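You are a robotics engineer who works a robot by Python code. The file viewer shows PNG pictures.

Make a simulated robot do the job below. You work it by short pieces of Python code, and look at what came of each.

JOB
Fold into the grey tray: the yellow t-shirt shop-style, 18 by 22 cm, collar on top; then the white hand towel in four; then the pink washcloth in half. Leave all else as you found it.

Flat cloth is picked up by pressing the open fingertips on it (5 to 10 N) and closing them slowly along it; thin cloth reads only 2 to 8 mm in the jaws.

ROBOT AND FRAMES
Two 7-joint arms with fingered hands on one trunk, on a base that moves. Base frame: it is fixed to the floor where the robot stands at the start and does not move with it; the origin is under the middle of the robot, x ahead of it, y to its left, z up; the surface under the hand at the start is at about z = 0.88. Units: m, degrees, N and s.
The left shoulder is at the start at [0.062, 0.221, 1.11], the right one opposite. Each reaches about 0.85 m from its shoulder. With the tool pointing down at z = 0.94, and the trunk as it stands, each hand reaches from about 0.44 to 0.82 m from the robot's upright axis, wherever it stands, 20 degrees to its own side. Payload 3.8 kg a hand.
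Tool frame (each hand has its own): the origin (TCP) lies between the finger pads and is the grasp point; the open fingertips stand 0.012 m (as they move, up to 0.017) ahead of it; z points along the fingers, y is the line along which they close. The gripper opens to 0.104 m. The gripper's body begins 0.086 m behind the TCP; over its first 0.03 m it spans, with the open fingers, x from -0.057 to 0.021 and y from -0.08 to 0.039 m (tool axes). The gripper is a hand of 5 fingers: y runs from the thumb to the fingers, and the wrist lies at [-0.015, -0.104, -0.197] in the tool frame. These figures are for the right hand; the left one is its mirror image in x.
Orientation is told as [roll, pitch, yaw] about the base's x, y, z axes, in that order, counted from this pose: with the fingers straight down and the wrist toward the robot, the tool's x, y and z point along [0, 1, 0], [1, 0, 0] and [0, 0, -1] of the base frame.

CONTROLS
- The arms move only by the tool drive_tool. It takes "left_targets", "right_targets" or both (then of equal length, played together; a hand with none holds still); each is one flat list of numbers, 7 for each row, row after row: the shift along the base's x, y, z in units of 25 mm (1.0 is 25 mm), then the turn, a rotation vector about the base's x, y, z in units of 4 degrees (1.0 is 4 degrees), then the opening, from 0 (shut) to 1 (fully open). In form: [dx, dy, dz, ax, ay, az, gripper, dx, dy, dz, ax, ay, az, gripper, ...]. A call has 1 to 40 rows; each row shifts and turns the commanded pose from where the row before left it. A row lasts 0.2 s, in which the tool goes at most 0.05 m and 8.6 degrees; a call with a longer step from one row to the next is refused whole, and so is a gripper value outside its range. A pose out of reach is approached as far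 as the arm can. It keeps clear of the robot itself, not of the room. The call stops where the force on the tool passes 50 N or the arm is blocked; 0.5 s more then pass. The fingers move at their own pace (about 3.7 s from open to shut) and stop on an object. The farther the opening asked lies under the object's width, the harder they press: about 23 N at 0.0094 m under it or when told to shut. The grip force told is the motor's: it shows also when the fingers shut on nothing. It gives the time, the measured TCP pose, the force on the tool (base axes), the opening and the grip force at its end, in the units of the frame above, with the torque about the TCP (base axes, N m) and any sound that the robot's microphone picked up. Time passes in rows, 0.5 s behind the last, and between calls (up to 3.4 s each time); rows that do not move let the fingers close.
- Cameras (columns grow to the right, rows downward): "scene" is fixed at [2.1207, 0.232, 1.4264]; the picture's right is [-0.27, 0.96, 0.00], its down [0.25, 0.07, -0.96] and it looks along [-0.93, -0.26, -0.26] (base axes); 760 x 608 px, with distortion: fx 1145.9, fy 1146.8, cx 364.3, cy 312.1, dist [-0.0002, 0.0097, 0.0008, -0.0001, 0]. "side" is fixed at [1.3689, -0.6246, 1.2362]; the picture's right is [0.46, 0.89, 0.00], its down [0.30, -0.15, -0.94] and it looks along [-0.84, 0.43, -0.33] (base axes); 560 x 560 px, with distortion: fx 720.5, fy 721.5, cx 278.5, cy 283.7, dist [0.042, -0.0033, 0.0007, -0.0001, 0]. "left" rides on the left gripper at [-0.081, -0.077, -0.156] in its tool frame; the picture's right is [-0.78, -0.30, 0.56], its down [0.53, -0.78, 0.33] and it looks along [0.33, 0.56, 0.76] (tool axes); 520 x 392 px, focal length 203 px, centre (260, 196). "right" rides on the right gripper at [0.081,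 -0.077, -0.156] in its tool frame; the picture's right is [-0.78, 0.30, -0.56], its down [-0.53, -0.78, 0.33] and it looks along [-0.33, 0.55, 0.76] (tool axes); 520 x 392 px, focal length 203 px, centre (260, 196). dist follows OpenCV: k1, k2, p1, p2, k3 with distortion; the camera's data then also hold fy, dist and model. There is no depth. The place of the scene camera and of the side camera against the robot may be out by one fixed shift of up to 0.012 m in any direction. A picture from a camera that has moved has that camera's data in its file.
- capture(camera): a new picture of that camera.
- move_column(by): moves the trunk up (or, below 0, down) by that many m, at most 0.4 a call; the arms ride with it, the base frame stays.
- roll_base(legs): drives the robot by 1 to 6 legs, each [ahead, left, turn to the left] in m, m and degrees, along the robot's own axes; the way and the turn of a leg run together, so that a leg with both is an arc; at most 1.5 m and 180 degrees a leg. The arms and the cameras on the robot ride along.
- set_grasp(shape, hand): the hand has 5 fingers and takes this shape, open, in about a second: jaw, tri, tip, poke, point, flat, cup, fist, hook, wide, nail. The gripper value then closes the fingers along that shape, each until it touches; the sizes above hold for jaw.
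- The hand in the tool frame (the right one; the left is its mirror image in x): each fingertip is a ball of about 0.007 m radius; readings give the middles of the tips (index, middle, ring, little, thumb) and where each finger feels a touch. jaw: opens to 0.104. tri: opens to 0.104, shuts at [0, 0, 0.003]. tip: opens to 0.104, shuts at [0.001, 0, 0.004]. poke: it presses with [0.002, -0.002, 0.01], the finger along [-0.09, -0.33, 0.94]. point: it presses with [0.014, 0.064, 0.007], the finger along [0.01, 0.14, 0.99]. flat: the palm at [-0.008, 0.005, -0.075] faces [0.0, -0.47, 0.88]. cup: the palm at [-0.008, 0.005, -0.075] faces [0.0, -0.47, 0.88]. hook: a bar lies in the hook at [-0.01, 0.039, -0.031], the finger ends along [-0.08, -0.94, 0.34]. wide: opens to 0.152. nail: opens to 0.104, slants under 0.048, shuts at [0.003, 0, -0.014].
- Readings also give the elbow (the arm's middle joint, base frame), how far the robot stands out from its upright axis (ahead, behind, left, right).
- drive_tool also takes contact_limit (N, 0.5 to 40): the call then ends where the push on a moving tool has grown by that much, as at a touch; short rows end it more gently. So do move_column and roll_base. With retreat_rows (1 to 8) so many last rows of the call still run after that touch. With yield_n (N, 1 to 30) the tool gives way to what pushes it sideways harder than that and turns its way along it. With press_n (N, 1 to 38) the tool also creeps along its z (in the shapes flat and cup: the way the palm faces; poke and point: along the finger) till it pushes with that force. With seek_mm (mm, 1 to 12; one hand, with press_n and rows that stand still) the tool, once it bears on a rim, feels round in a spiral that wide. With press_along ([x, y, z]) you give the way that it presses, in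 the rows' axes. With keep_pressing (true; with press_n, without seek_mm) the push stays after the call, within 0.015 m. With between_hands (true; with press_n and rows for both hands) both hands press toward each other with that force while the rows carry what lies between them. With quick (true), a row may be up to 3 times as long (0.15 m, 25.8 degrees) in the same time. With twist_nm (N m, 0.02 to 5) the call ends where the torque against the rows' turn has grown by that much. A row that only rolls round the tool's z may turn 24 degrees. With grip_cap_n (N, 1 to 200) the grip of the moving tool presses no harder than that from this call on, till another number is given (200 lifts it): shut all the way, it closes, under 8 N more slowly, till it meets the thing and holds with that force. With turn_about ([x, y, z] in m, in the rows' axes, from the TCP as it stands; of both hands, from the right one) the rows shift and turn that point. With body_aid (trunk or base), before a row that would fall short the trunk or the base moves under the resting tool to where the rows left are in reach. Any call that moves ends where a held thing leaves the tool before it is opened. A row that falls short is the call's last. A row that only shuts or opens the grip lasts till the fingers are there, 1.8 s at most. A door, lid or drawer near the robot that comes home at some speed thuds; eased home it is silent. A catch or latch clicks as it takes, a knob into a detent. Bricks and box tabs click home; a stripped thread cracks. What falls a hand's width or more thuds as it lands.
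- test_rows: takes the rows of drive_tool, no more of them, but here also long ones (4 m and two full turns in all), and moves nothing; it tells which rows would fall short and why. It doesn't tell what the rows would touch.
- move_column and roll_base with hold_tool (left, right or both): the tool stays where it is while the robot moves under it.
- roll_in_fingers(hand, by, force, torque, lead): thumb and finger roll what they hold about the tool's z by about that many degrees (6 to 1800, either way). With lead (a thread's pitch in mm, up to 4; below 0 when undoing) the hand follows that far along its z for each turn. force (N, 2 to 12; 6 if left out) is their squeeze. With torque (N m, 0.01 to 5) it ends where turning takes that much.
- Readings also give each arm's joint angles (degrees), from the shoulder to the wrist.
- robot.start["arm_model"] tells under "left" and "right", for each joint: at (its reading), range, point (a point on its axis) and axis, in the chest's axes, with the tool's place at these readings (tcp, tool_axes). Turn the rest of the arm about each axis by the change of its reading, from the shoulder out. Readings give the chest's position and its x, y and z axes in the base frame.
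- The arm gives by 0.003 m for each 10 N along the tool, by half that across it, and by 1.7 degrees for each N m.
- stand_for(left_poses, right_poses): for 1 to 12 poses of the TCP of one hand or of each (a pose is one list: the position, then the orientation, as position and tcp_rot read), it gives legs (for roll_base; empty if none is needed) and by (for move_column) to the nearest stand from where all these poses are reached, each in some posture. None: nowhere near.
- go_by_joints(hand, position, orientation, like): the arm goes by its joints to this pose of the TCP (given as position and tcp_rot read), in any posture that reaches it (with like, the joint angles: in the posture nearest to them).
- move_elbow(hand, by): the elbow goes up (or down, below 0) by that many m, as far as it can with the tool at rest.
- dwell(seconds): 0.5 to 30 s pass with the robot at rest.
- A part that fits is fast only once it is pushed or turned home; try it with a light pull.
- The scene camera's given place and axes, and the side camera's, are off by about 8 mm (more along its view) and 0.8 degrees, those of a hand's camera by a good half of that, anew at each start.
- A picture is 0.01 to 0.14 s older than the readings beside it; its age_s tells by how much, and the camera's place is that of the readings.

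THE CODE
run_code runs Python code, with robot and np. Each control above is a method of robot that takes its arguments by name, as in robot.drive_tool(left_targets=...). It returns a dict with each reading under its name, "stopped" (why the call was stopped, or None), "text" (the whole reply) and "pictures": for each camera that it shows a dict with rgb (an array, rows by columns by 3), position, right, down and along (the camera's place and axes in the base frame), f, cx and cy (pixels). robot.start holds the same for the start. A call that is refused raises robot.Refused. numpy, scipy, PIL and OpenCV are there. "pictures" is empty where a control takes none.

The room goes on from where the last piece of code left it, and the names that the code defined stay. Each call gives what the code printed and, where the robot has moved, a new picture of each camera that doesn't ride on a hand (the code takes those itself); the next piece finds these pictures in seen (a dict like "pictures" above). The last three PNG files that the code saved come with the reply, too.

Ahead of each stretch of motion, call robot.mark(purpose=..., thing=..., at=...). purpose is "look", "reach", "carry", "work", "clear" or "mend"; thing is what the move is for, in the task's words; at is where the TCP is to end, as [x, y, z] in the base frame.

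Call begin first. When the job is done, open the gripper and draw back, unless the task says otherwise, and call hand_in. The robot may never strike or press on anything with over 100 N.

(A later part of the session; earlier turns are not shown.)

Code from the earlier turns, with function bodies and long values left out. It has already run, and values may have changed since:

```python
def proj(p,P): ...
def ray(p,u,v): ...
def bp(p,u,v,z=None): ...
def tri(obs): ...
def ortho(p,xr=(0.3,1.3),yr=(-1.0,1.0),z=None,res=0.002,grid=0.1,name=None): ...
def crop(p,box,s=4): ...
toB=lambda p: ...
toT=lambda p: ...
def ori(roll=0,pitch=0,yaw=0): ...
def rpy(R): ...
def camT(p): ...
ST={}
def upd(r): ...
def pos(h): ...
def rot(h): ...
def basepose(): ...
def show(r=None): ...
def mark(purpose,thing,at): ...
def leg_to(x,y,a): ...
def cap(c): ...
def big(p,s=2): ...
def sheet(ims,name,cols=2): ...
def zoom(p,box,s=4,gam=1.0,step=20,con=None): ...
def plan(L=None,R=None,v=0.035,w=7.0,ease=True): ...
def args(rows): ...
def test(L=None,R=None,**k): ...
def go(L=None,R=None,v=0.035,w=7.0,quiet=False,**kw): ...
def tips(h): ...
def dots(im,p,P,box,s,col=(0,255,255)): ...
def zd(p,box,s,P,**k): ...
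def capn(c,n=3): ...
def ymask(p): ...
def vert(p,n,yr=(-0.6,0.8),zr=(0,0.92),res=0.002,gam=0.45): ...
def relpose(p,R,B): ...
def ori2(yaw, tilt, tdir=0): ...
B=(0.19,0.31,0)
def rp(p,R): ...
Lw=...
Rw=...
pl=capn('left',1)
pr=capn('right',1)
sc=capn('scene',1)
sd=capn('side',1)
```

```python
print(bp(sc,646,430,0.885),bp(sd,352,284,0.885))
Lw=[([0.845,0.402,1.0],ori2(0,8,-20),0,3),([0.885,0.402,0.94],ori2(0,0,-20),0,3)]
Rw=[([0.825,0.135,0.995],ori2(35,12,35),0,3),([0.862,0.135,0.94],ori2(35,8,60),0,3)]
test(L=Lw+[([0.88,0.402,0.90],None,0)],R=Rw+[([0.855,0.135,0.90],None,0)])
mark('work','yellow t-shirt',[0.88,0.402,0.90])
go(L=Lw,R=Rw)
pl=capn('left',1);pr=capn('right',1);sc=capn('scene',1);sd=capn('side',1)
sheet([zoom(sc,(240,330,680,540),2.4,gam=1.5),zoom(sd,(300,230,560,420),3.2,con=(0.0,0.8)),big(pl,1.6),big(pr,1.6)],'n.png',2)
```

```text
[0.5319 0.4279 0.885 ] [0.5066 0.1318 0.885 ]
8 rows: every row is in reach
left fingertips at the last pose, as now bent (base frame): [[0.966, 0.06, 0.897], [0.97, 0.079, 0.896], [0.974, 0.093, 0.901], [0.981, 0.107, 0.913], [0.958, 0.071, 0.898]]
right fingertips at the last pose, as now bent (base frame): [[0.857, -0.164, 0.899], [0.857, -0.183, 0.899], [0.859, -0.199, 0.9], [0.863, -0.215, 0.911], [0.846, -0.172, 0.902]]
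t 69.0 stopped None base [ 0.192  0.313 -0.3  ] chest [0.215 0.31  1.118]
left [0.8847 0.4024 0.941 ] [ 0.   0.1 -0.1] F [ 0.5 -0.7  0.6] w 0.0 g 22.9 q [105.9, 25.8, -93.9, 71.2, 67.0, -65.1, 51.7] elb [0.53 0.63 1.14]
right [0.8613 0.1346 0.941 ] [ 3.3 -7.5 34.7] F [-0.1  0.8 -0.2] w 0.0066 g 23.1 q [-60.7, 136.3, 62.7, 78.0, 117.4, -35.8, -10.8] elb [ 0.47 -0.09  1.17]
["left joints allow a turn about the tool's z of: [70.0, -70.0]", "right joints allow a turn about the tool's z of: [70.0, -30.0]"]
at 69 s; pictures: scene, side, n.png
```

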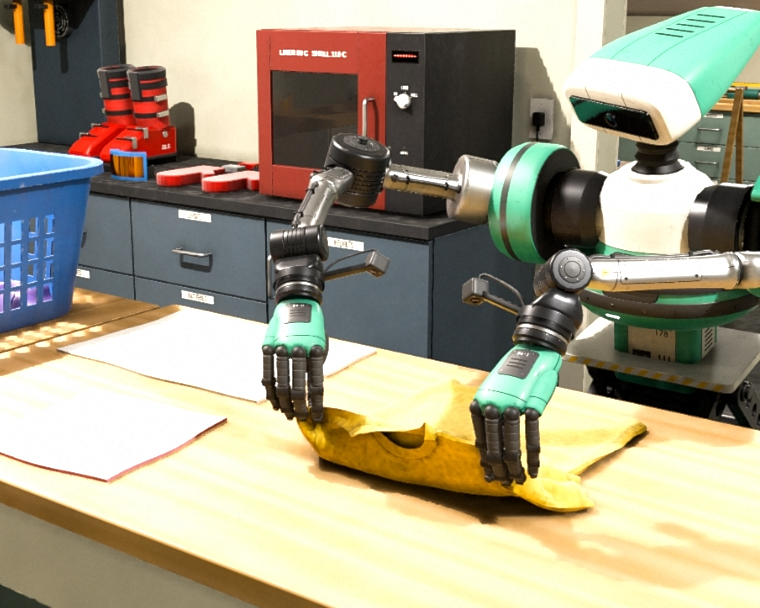

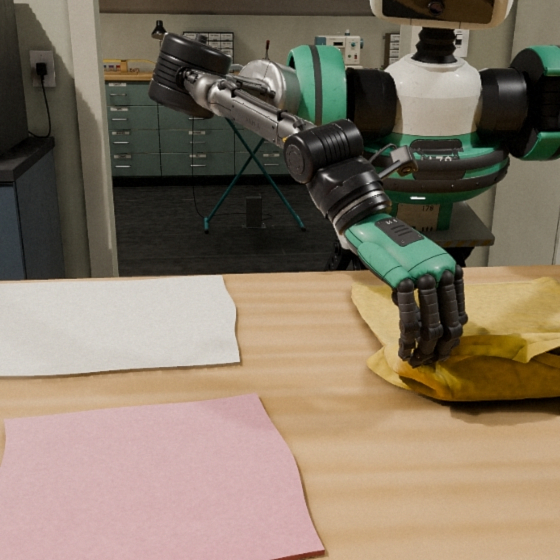

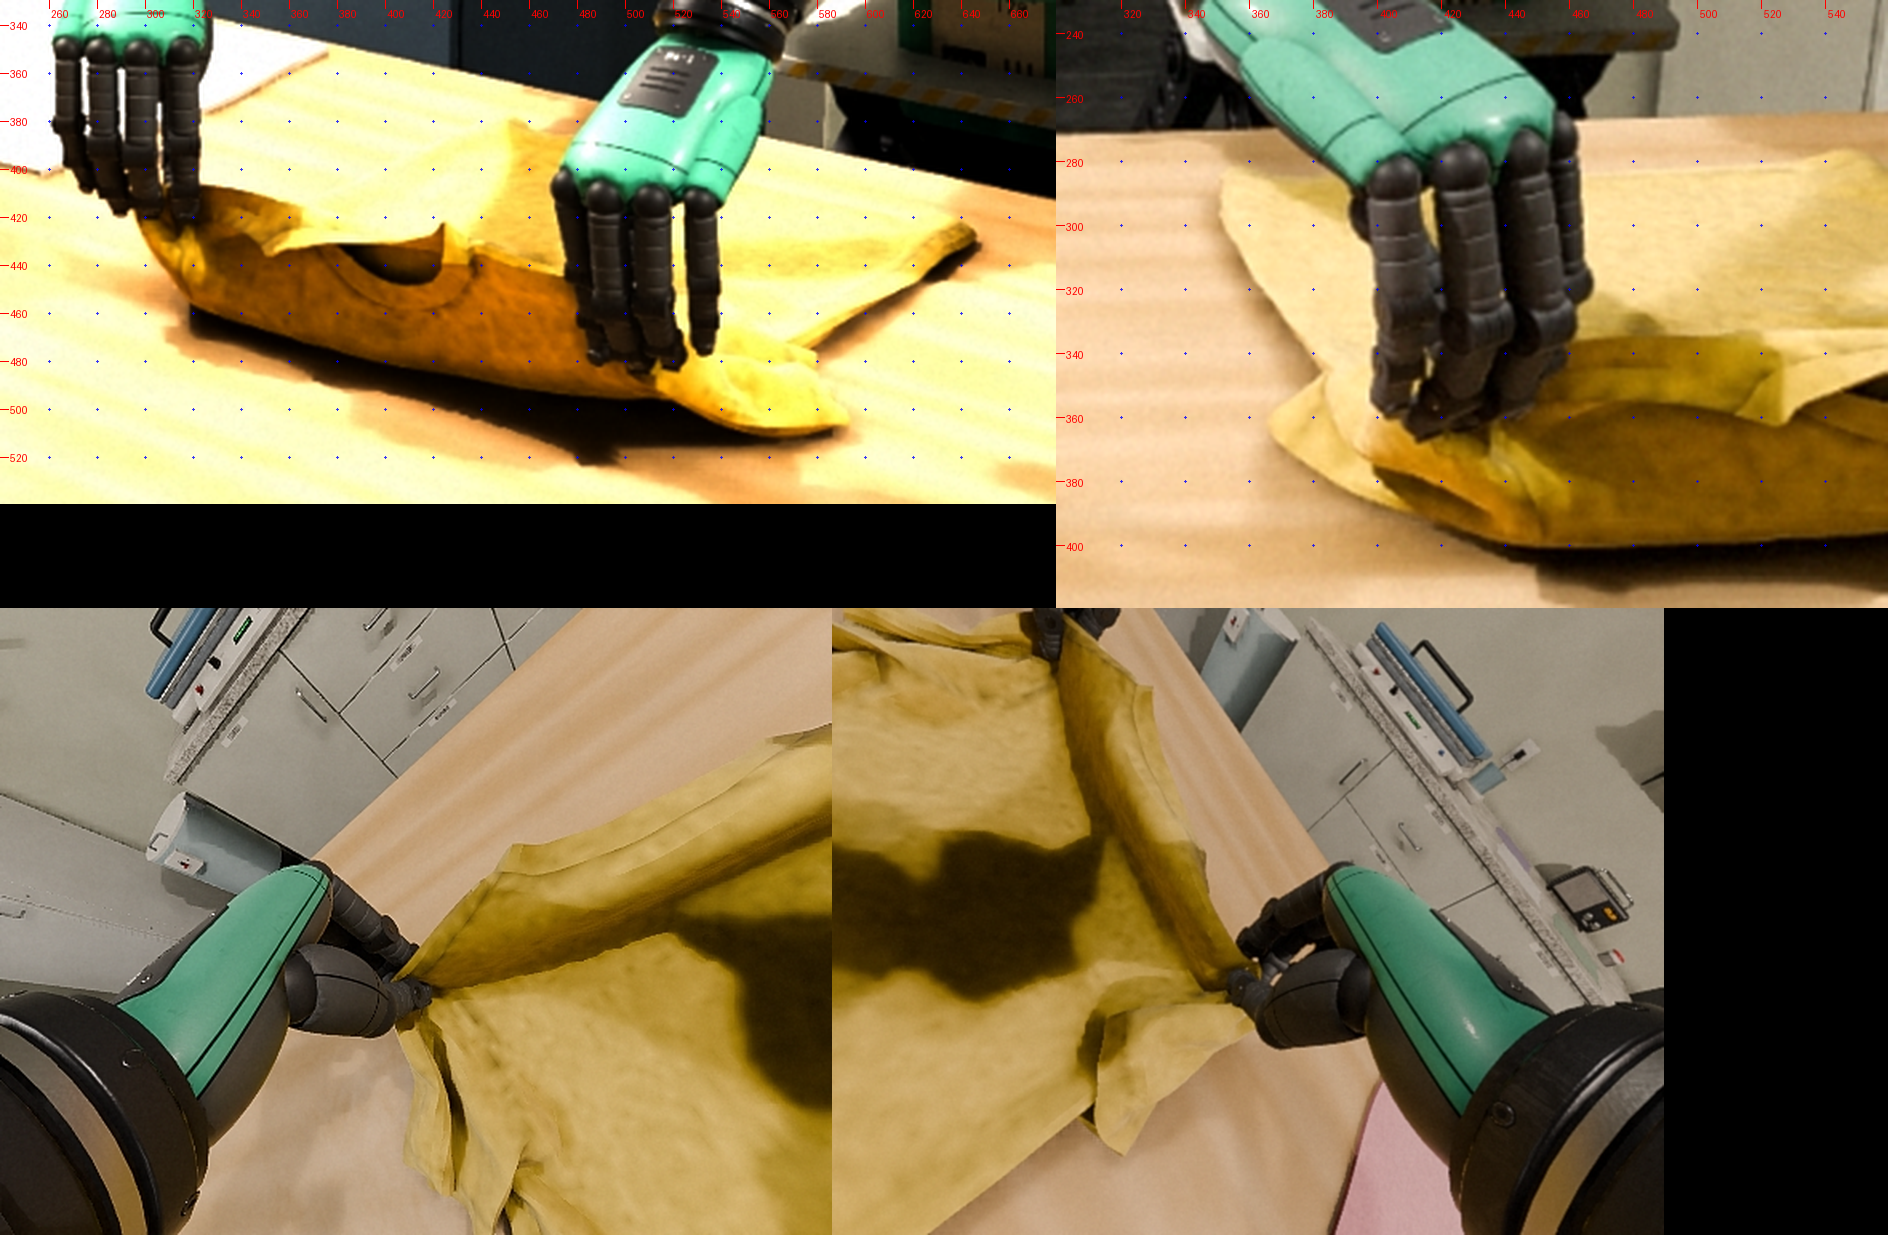

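```python
go(L=[([0.897,0.404,0.902],ori2(0,-5,0),0,3)],R=[([0.872,0.133,0.902],ori2(35,5,80),0,3)],quiet=True)
mark('clear','yellow t-shirt',[0.87,0.42,1.02])
go(L=[(None,None,0.35,1),([0.905,0.404,0.94],None,0.38,2),([0.86,0.42,1.04],ori(0,0,-20),0.38,3)],R=[(None,None,0.35,1),([0.88,0.133,0.94],None,0.38,2),([0.83,0.11,1.04],ori(0,0,35),0.38,3)])
pl=capn('left',2);pr=capn('right',2);sc=capn('scene',2);sd=capn('side',1)
XR=(0.44,1.0);YR=(-0.05,0.6)
sheet([ortho(p,XR,YR,z=0.886,res=0.0007,grid=0.05) for p in(pl,pr,sc,sd)],'n.png',2)
```

```text
["left joints allow a turn about the tool's z of: [60.0, -50.0]", "right joints allow a turn about the tool's z of: [50.0, -20.0]"]
t 74.0 stopped None base [ 0.192  0.313 -0.3  ] chest [0.214 0.31  1.119]
left [0.8586 0.4206 1.0401] [  0.    0.1 -19.6] F [ 0.3 -0.2  0.2] w 0.0392 g 0.0 q [111.5, 33.0, -85.8, 74.4, 81.7, -68.4, 24.2] elb [0.51 0.66 1.16]
right [0.8301 0.1091 1.0394] [ 0.4  0.1 35. ] F [-0.  -0.2 -0.1] w 0.0388 g 0.0 q [-45.5, 136.8, 59.0, 78.1, 120.6, -52.7, -9.1] elb [ 0.45 -0.09  1.23]
["left joints allow a turn about the tool's z of: [60.0, -90.0]", "right joints allow a turn about the tool's z of: [70.0, -40.0]"]
at 74 s; pictures: scene, side, n.png
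```

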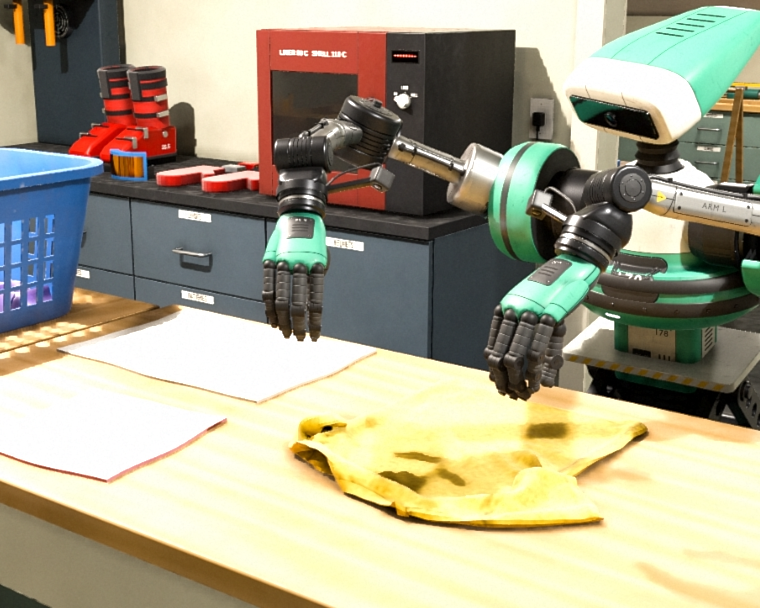

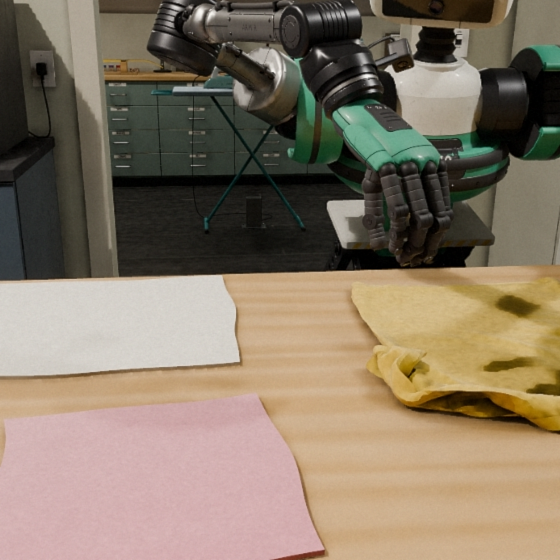

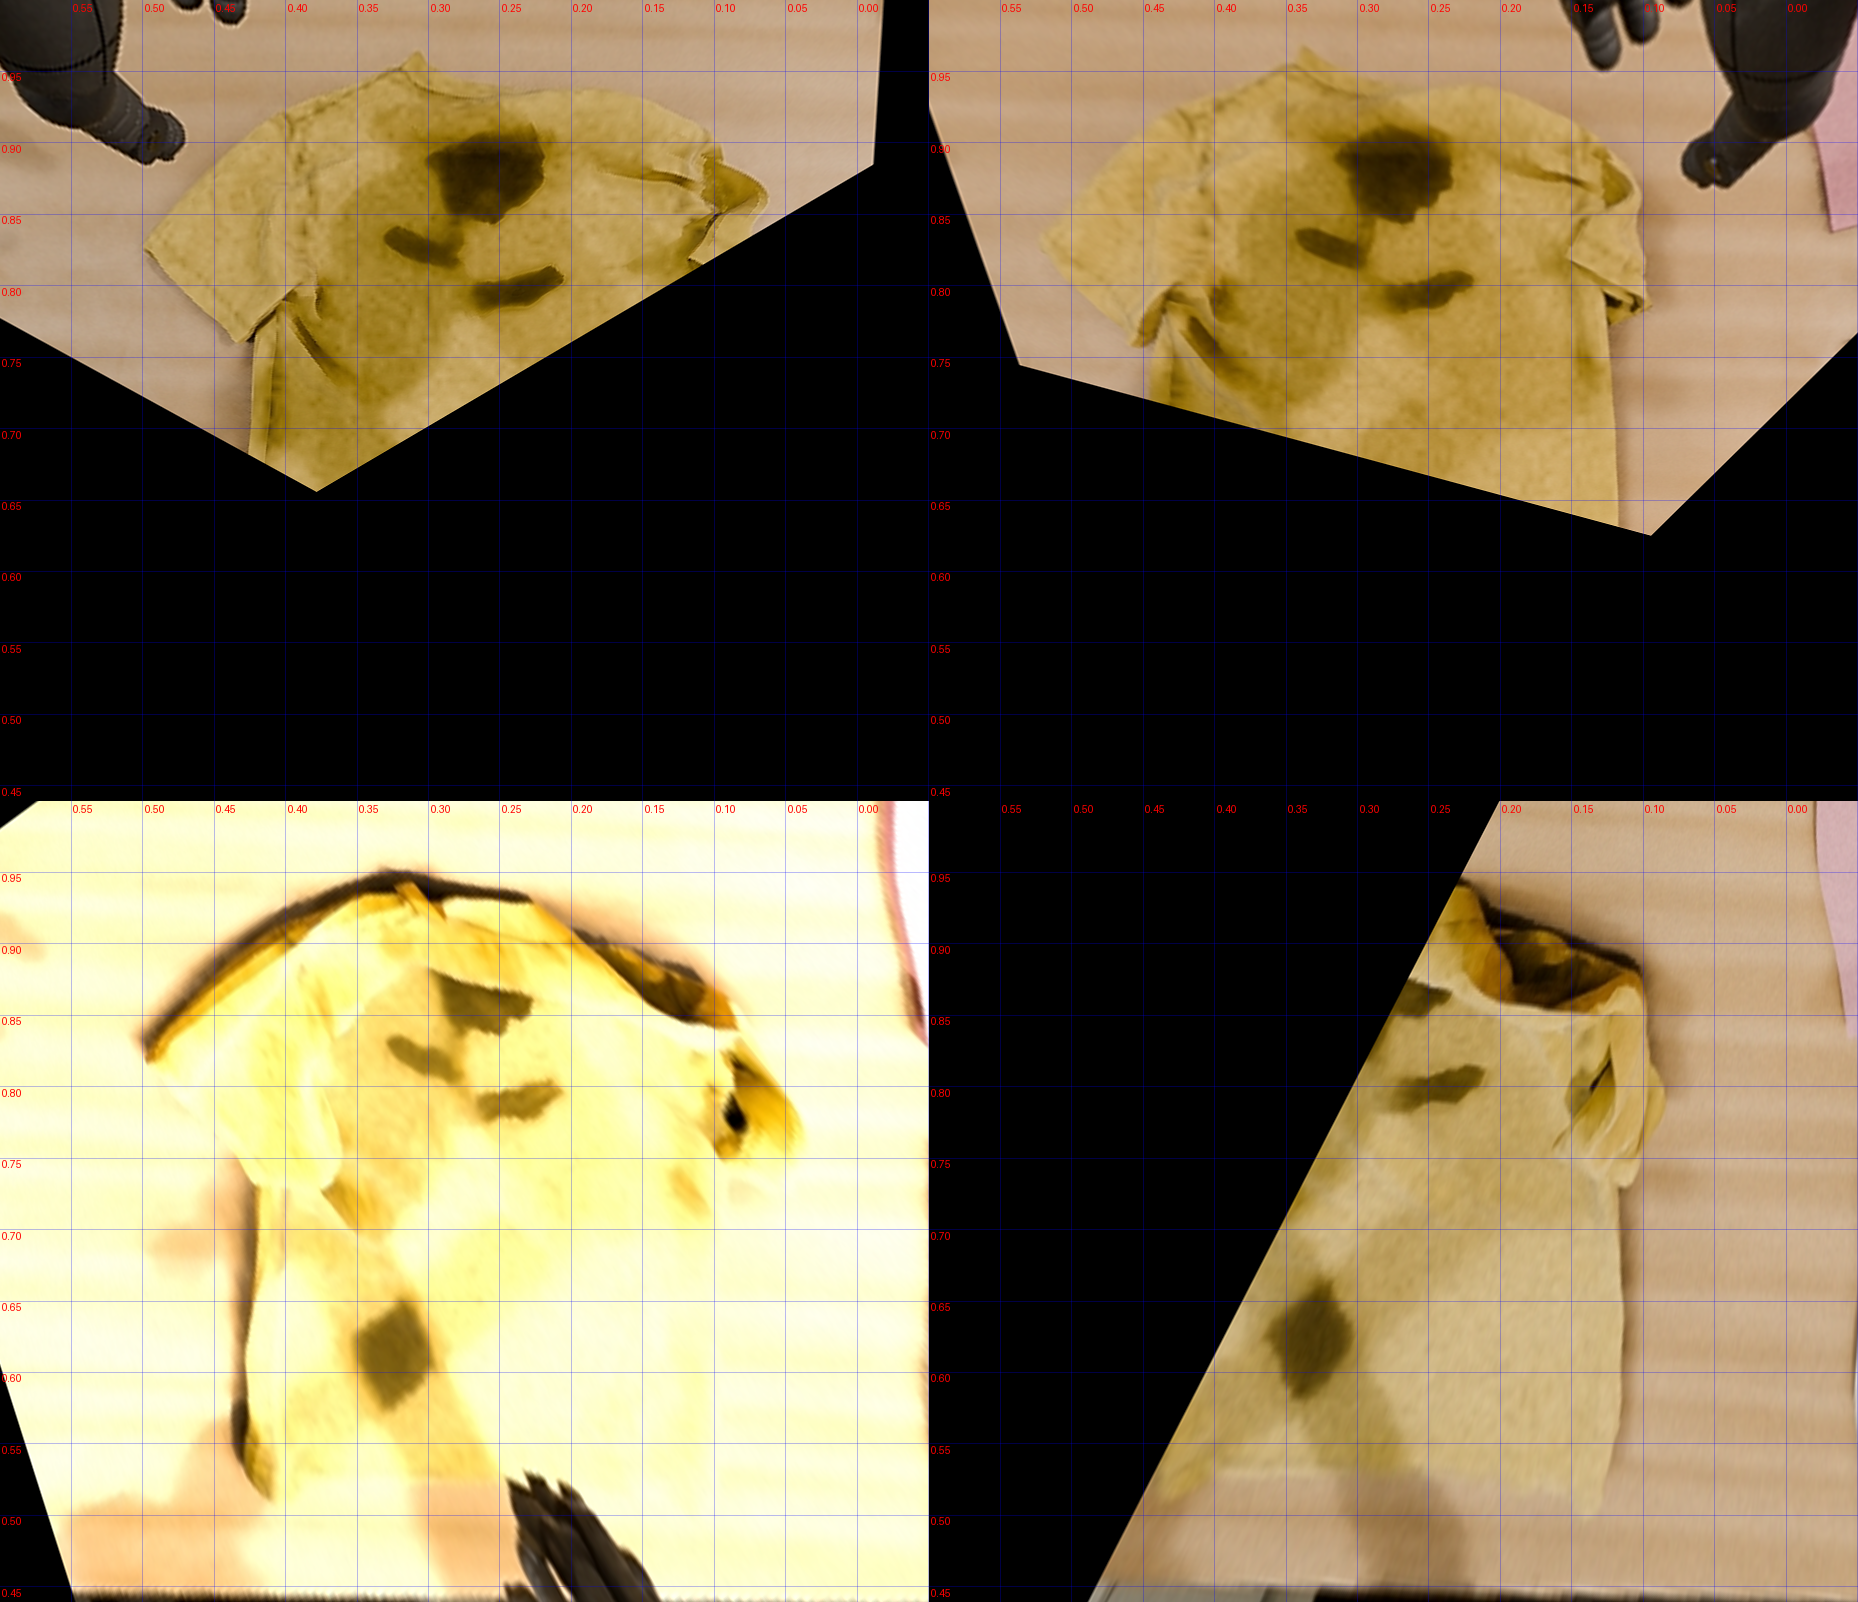

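```python
sd=capn('side',4);sc=capn('scene',4);pr=capn('right',4);pl=capn('left',4)
print(proj(pr,[0.84,0.12,0.9]),proj(pl,[0.84,0.12,0.9]))
sheet([zoom(pr,(150,225,270,345),7,con=(0.1,0.8),step=10),zoom(sd,(350,325,490,435),7,con=(0.0,0.8),step=10),zoom(sc,(275,400,415,520),6,gam=2.5,step=10),zoom(pl,(400,60,520,180),6,con=(0.1,0.8),step=10)],'n.png',2)
```

```text
[206.1059 242.9625] [488.6503  81.4051]
at 74 s; pictures: n.png
```

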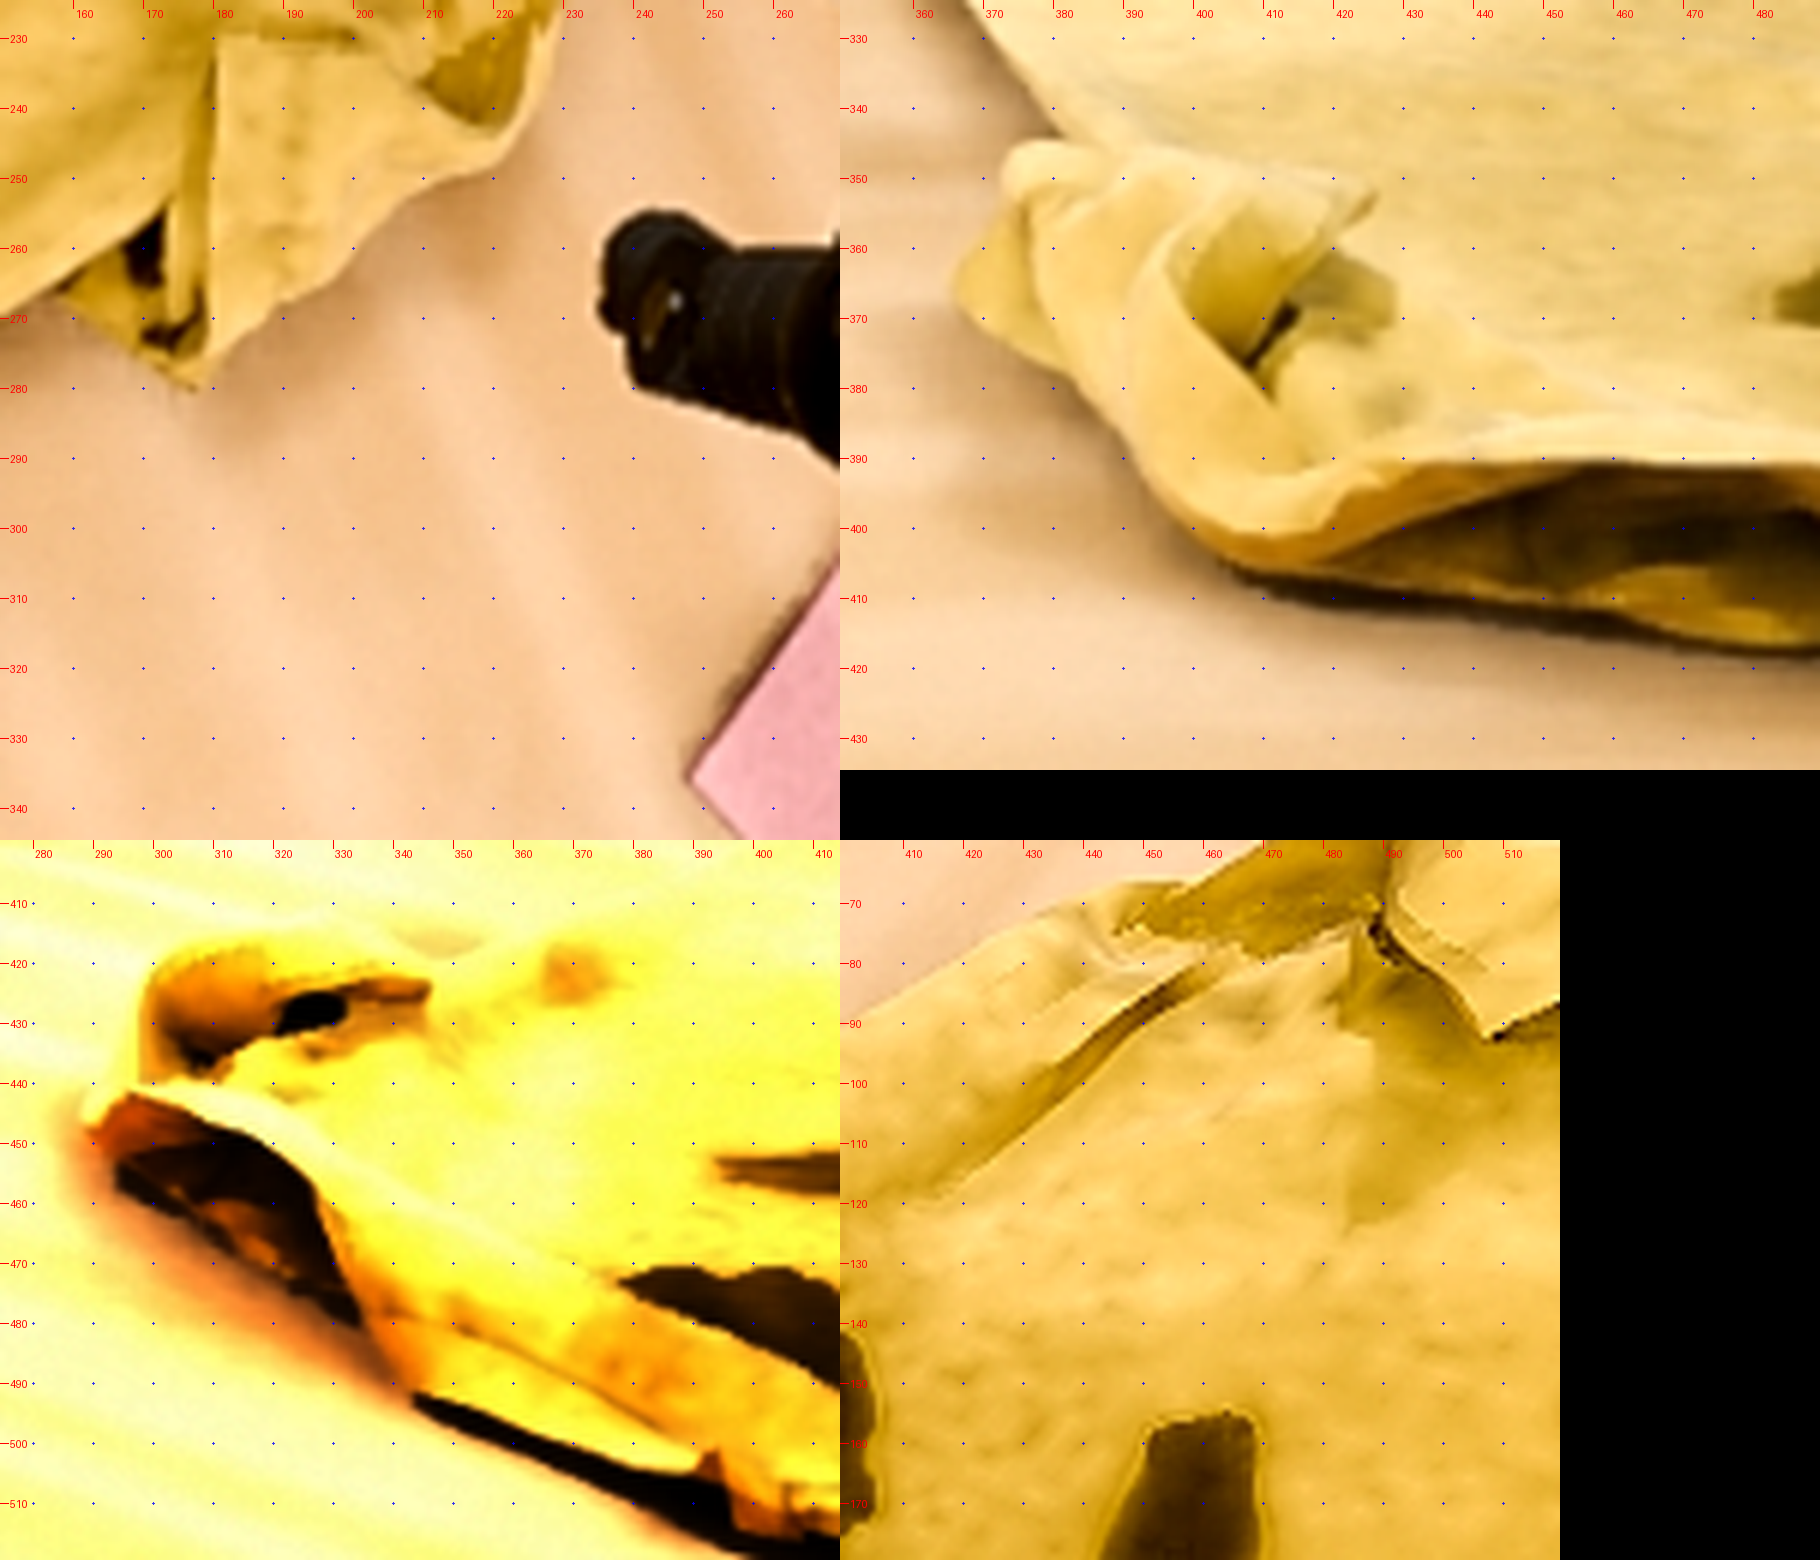

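```python
cA,e=tri([(pr,181,231),(sd,426,352),(sc,346,423),(pl,508,93)]);print(cA,np.round(e,4))
print(tri([(pr,181,231),(pl,508,93)]),tri([(sd,426,352),(sc,346,423)]))
print('bottom corner',tri([(pr,177,280),(sd,366,364)]))
print('neckA tip',bp(sc,343,492,0.882),'neckB',tri([(sc,396,503),(pl,*proj(pl,[0.962,0.308,0.886]))]))
B=(0.125,0.21,0)
RL=ori(0,0,-15);RR=ori(0,0,80)
def rp(p,R): return relpose(p,R,B)+(0.3,)
test(L=[rp([0.82,0.135,0.98],RL),rp([0.82,0.135,0.90],RL),rp([0.82,0.2,0.99],RL),rp([0.82,0.29,0.9],RL)],
     R=[rp([0.54,0.135,0.98],RR),rp([0.54,0.135,0.89],RR),rp([0.54,0.17,0.94],RR),rp([0.54,0.225,0.9],RR)])
```

```text
[0.8125 0.1454 0.915 ] [0.0059 0.0034 0.0024 0.0025]
(array([0.8097, 0.1501, 0.9239]), [0.0019199149116874337, 0.0019199149116872418]) (array([0.8136, 0.1432, 0.9145]), [0.0018395206758478346, 0.0018395206758480543])
bottom corner (array([0.7845, 0.0904, 0.8868]), [0.004706704661978502, 0.004706704661978511])
neckA tip [0.9235 0.2219 0.882 ] neckB (array([0.95  , 0.3127, 0.9031]), [0.0014614588090752834, 0.0014614588090752108])
19 rows: every row is in reach
left fingertips at the last pose, as now bent (base frame): [[0.987, 0.031, 0.896], [0.997, 0.045, 0.896], [1.007, 0.058, 0.9], [1.017, 0.069, 0.912], [0.946, 0.068, 0.897]]
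right fingertips at the last pose, as now bent (base frame): [[0.691, 0.117, 0.897], [0.707, 0.11, 0.897], [0.721, 0.101, 0.901], [0.734, 0.095, 0.914], [0.67, 0.069, 0.898]]
at 74 s; pictures: scene, side
```

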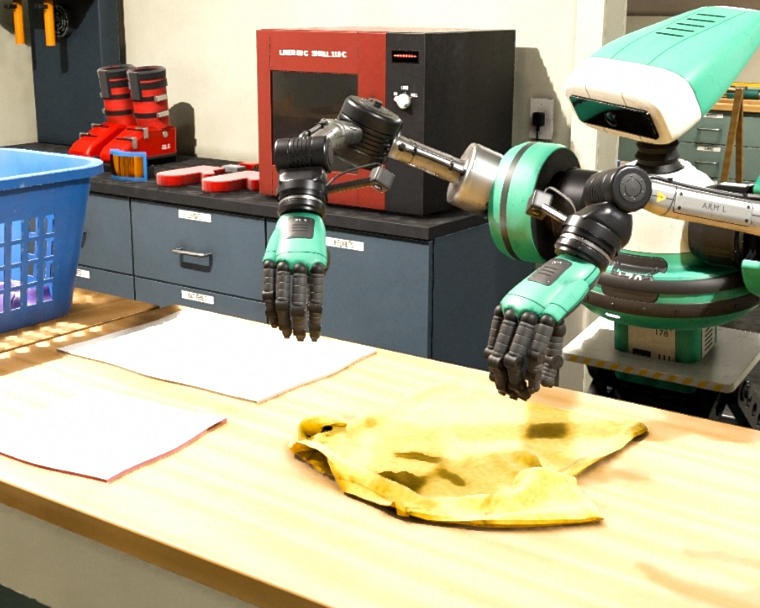

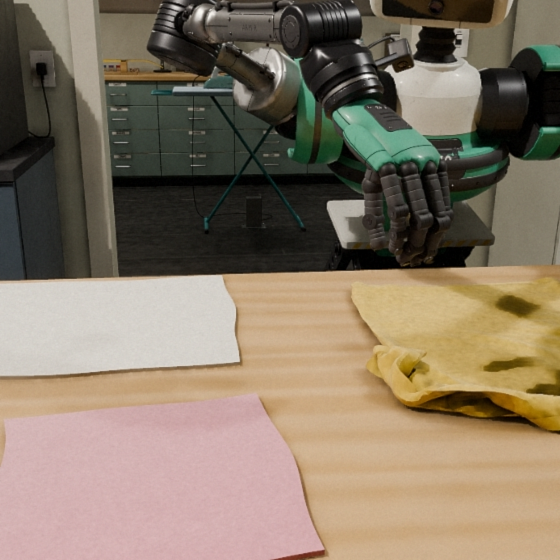

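```python
mark('reach','yellow t-shirt',[0.815,0.13,0.98])
upd(robot.roll_base(legs=[leg_to(0.125,0.21,0)]))
go(L=[([0.815,0.135,0.985],RL,0.45)],R=[([0.55,0.125,0.985],RR,0.34)],v=0.04)
pl=capn('left',2);pr=capn('right',2);sc=capn('scene',2);sd=capn('side',2)
sheet([ortho(pl,(0.7,1.0),(0.0,0.35),z=0.912,res=0.0004,grid=0.05),ortho(pr,(0.45,0.75),(0.05,0.46),z=0.888,res=0.0004,grid=0.05),big(pl,1.7),big(pr,1.7)],'n.png',2)
```

```text
t 78.5 stopped None base [0.125 0.21  0.   ] chest [0.147 0.207 1.12 ]
left [0.815  0.1339 0.9848] [  0.1  -0.1 -15. ] F [-0.1  0.2  0.3] w 0.0458 g 0.0 q [107.3, -0.7, -89.2, 46.8, 73.4, -64.4, 36.4] elb [0.47 0.4  1.15]
right [0.548  0.1248 0.986 ] [-0.3 -0.1 80. ] F [0.1 0.  0.2] w 0.0367 g 0.0 q [-44.7, 123.3, 63.6, 119.6, 124.7, -50.5, -29.1] elb [ 0.35 -0.24  1.21]
["left joints allow a turn about the tool's z of: [40.0, -40.0]", "right joints allow a turn about the tool's z of: [120.0, -80.0]"]
at 79 s; pictures: scene, side, n.png
```

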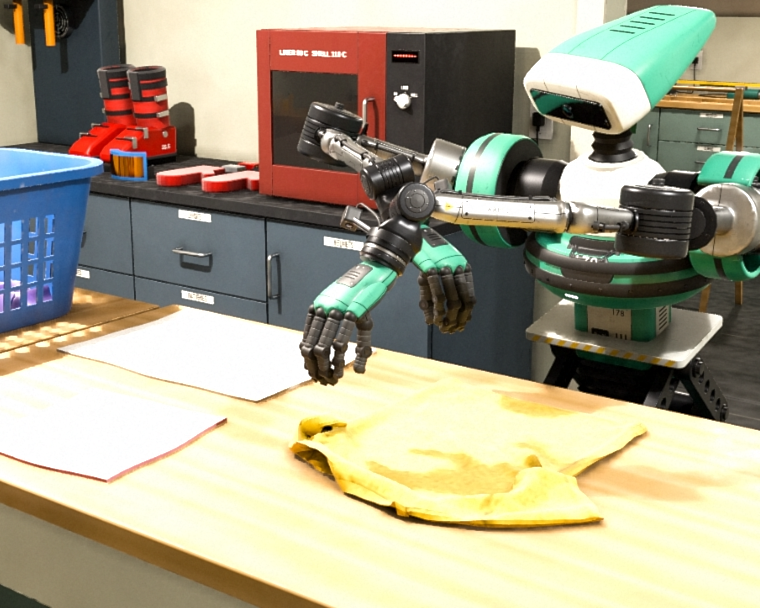

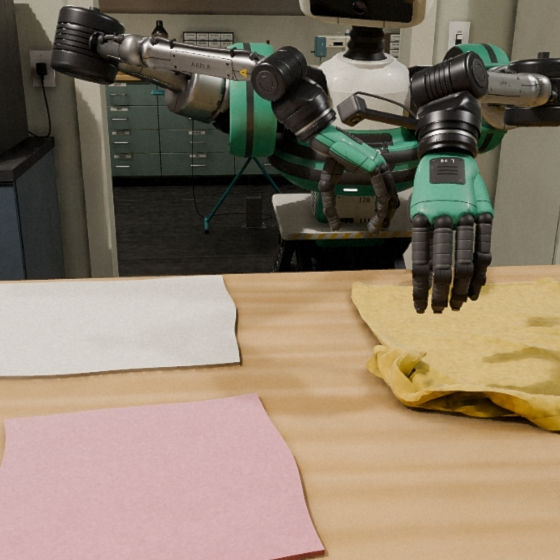

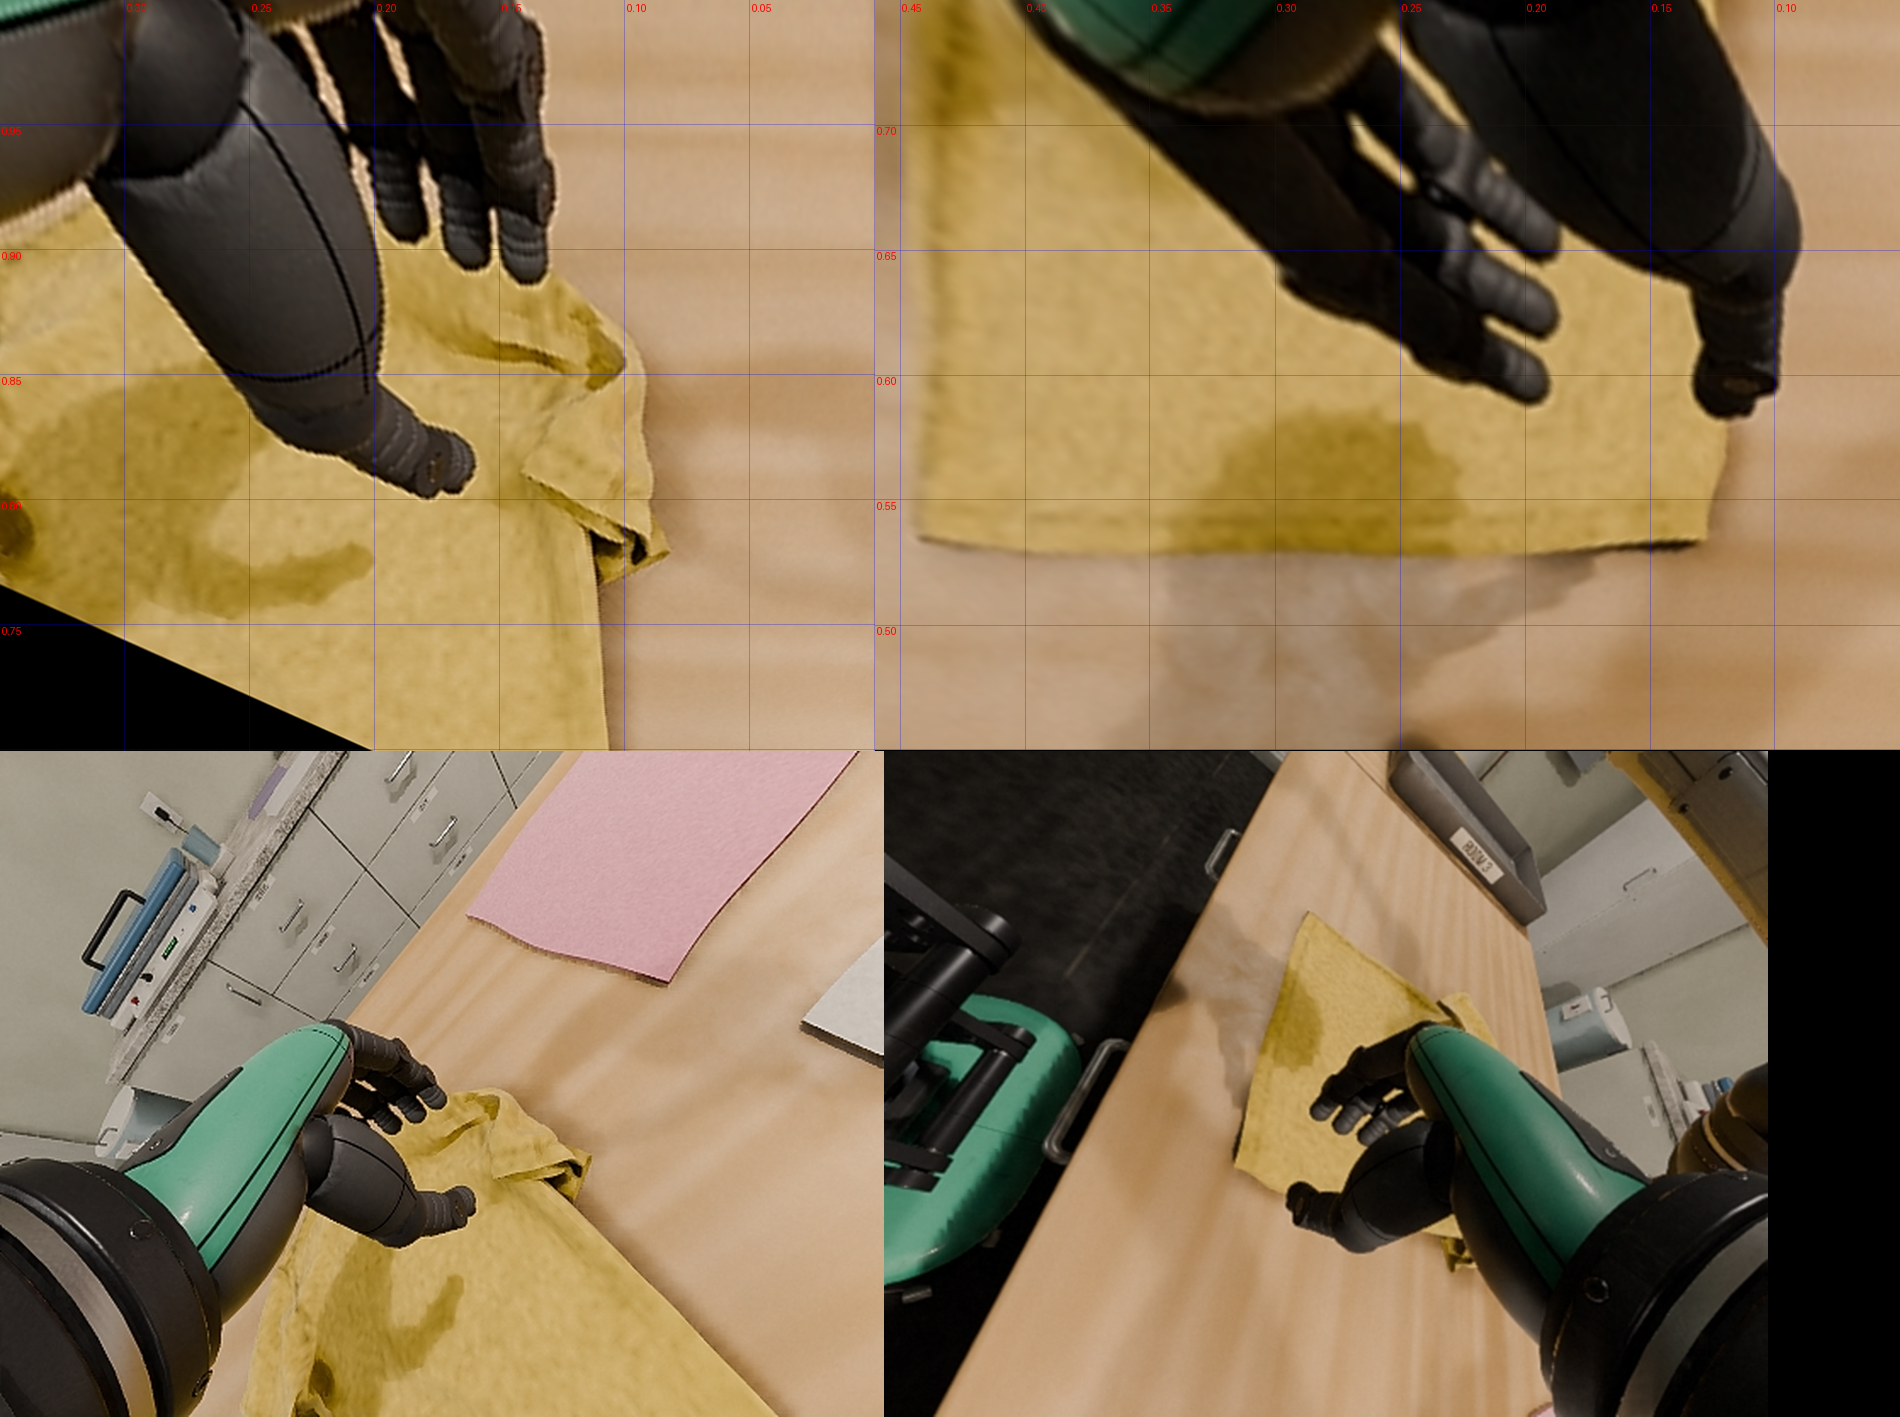

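```python
RL=ori(0,0,-3);RR=ori(0,2,88)
mark('reach','yellow t-shirt',[0.549,0.134,0.893])
go(L=[([0.816,0.124,0.945],RL,0.5,2),([0.816,0.124,0.914],RL,0.5,2),(None,None,0,1)],R=[([0.549,0.133,0.93],RR,0.22,2),([0.549,0.133,0.899],RR,0.22,2),(None,None,0.22,1)],quiet=True)
go(R=[(None,None,0.22,3),(None,None,0.14,1),(None,None,0.07,1),(None,None,0.0,1),(None,None,0.0,2)],press_n=6)
print(ST['left_fingertips'],ST['right_fingertips'])
pl=capn('left',1);pr=capn('right',1);sd=capn('side',1)
sheet([zoom(pl,(180,140,380,330),4,con=(0.05,0.85)),zoom(pr,(140,140,340,330),4,con=(0.05,0.85)),zoom(sd,(320,230,500,430),4,con=(0.0,0.8))],'n.png',3)
```

```text
["left joints allow a turn about the tool's z of: [50.0, -20.0]", "right joints allow a turn about the tool's z of: [30.0, -60.0]"]
t 85.6 stopped None base [0.125 0.21  0.   ] chest [0.148 0.207 1.118]
left [0.8159 0.1238 0.9146] [ 0.   0.  -3.2] F [ 0.2 -0.2  0.5] w 0.0 g 23.1 q [102.4, -5.5, -94.2, 43.7, 65.9, -63.7, 52.8] elb [0.47 0.37 1.12]
right [0.5493 0.1334 0.8959] [ 0.1  1.9 87.9] F [ 0.5 -0.2  6.8] w 0.0073 g 22.9 q [-52.8, 129.5, 57.3, 116.7, 123.6, -43.2, -40.9] elb [ 0.38 -0.22  1.19]
['left_mean force: [0.05, -0.09, 0.37]', 'right_mean force: [0.48, 0.21, 5.04]', "right joints allow a turn about the tool's z of: [20.0, -60.0]"]
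[[-0.0046, 0.0058, 0.0054], [0.0063, 0.0025, 0.0067], [0.0276, 0.0, 0.0003], [0.0431, 0.0015, -0.0116], [-0.0005, -0.0082, 0.0053]] [[0.0057, 0.0115, 0.003], [-0.011, 0.0093, 0.0034], [-0.0283, 0.0061, 0.0], [-0.0426, 0.0082, -0.0131], [-0.0002, -0.0005, -0.0006]]
at 86 s; pictures: scene, side
```

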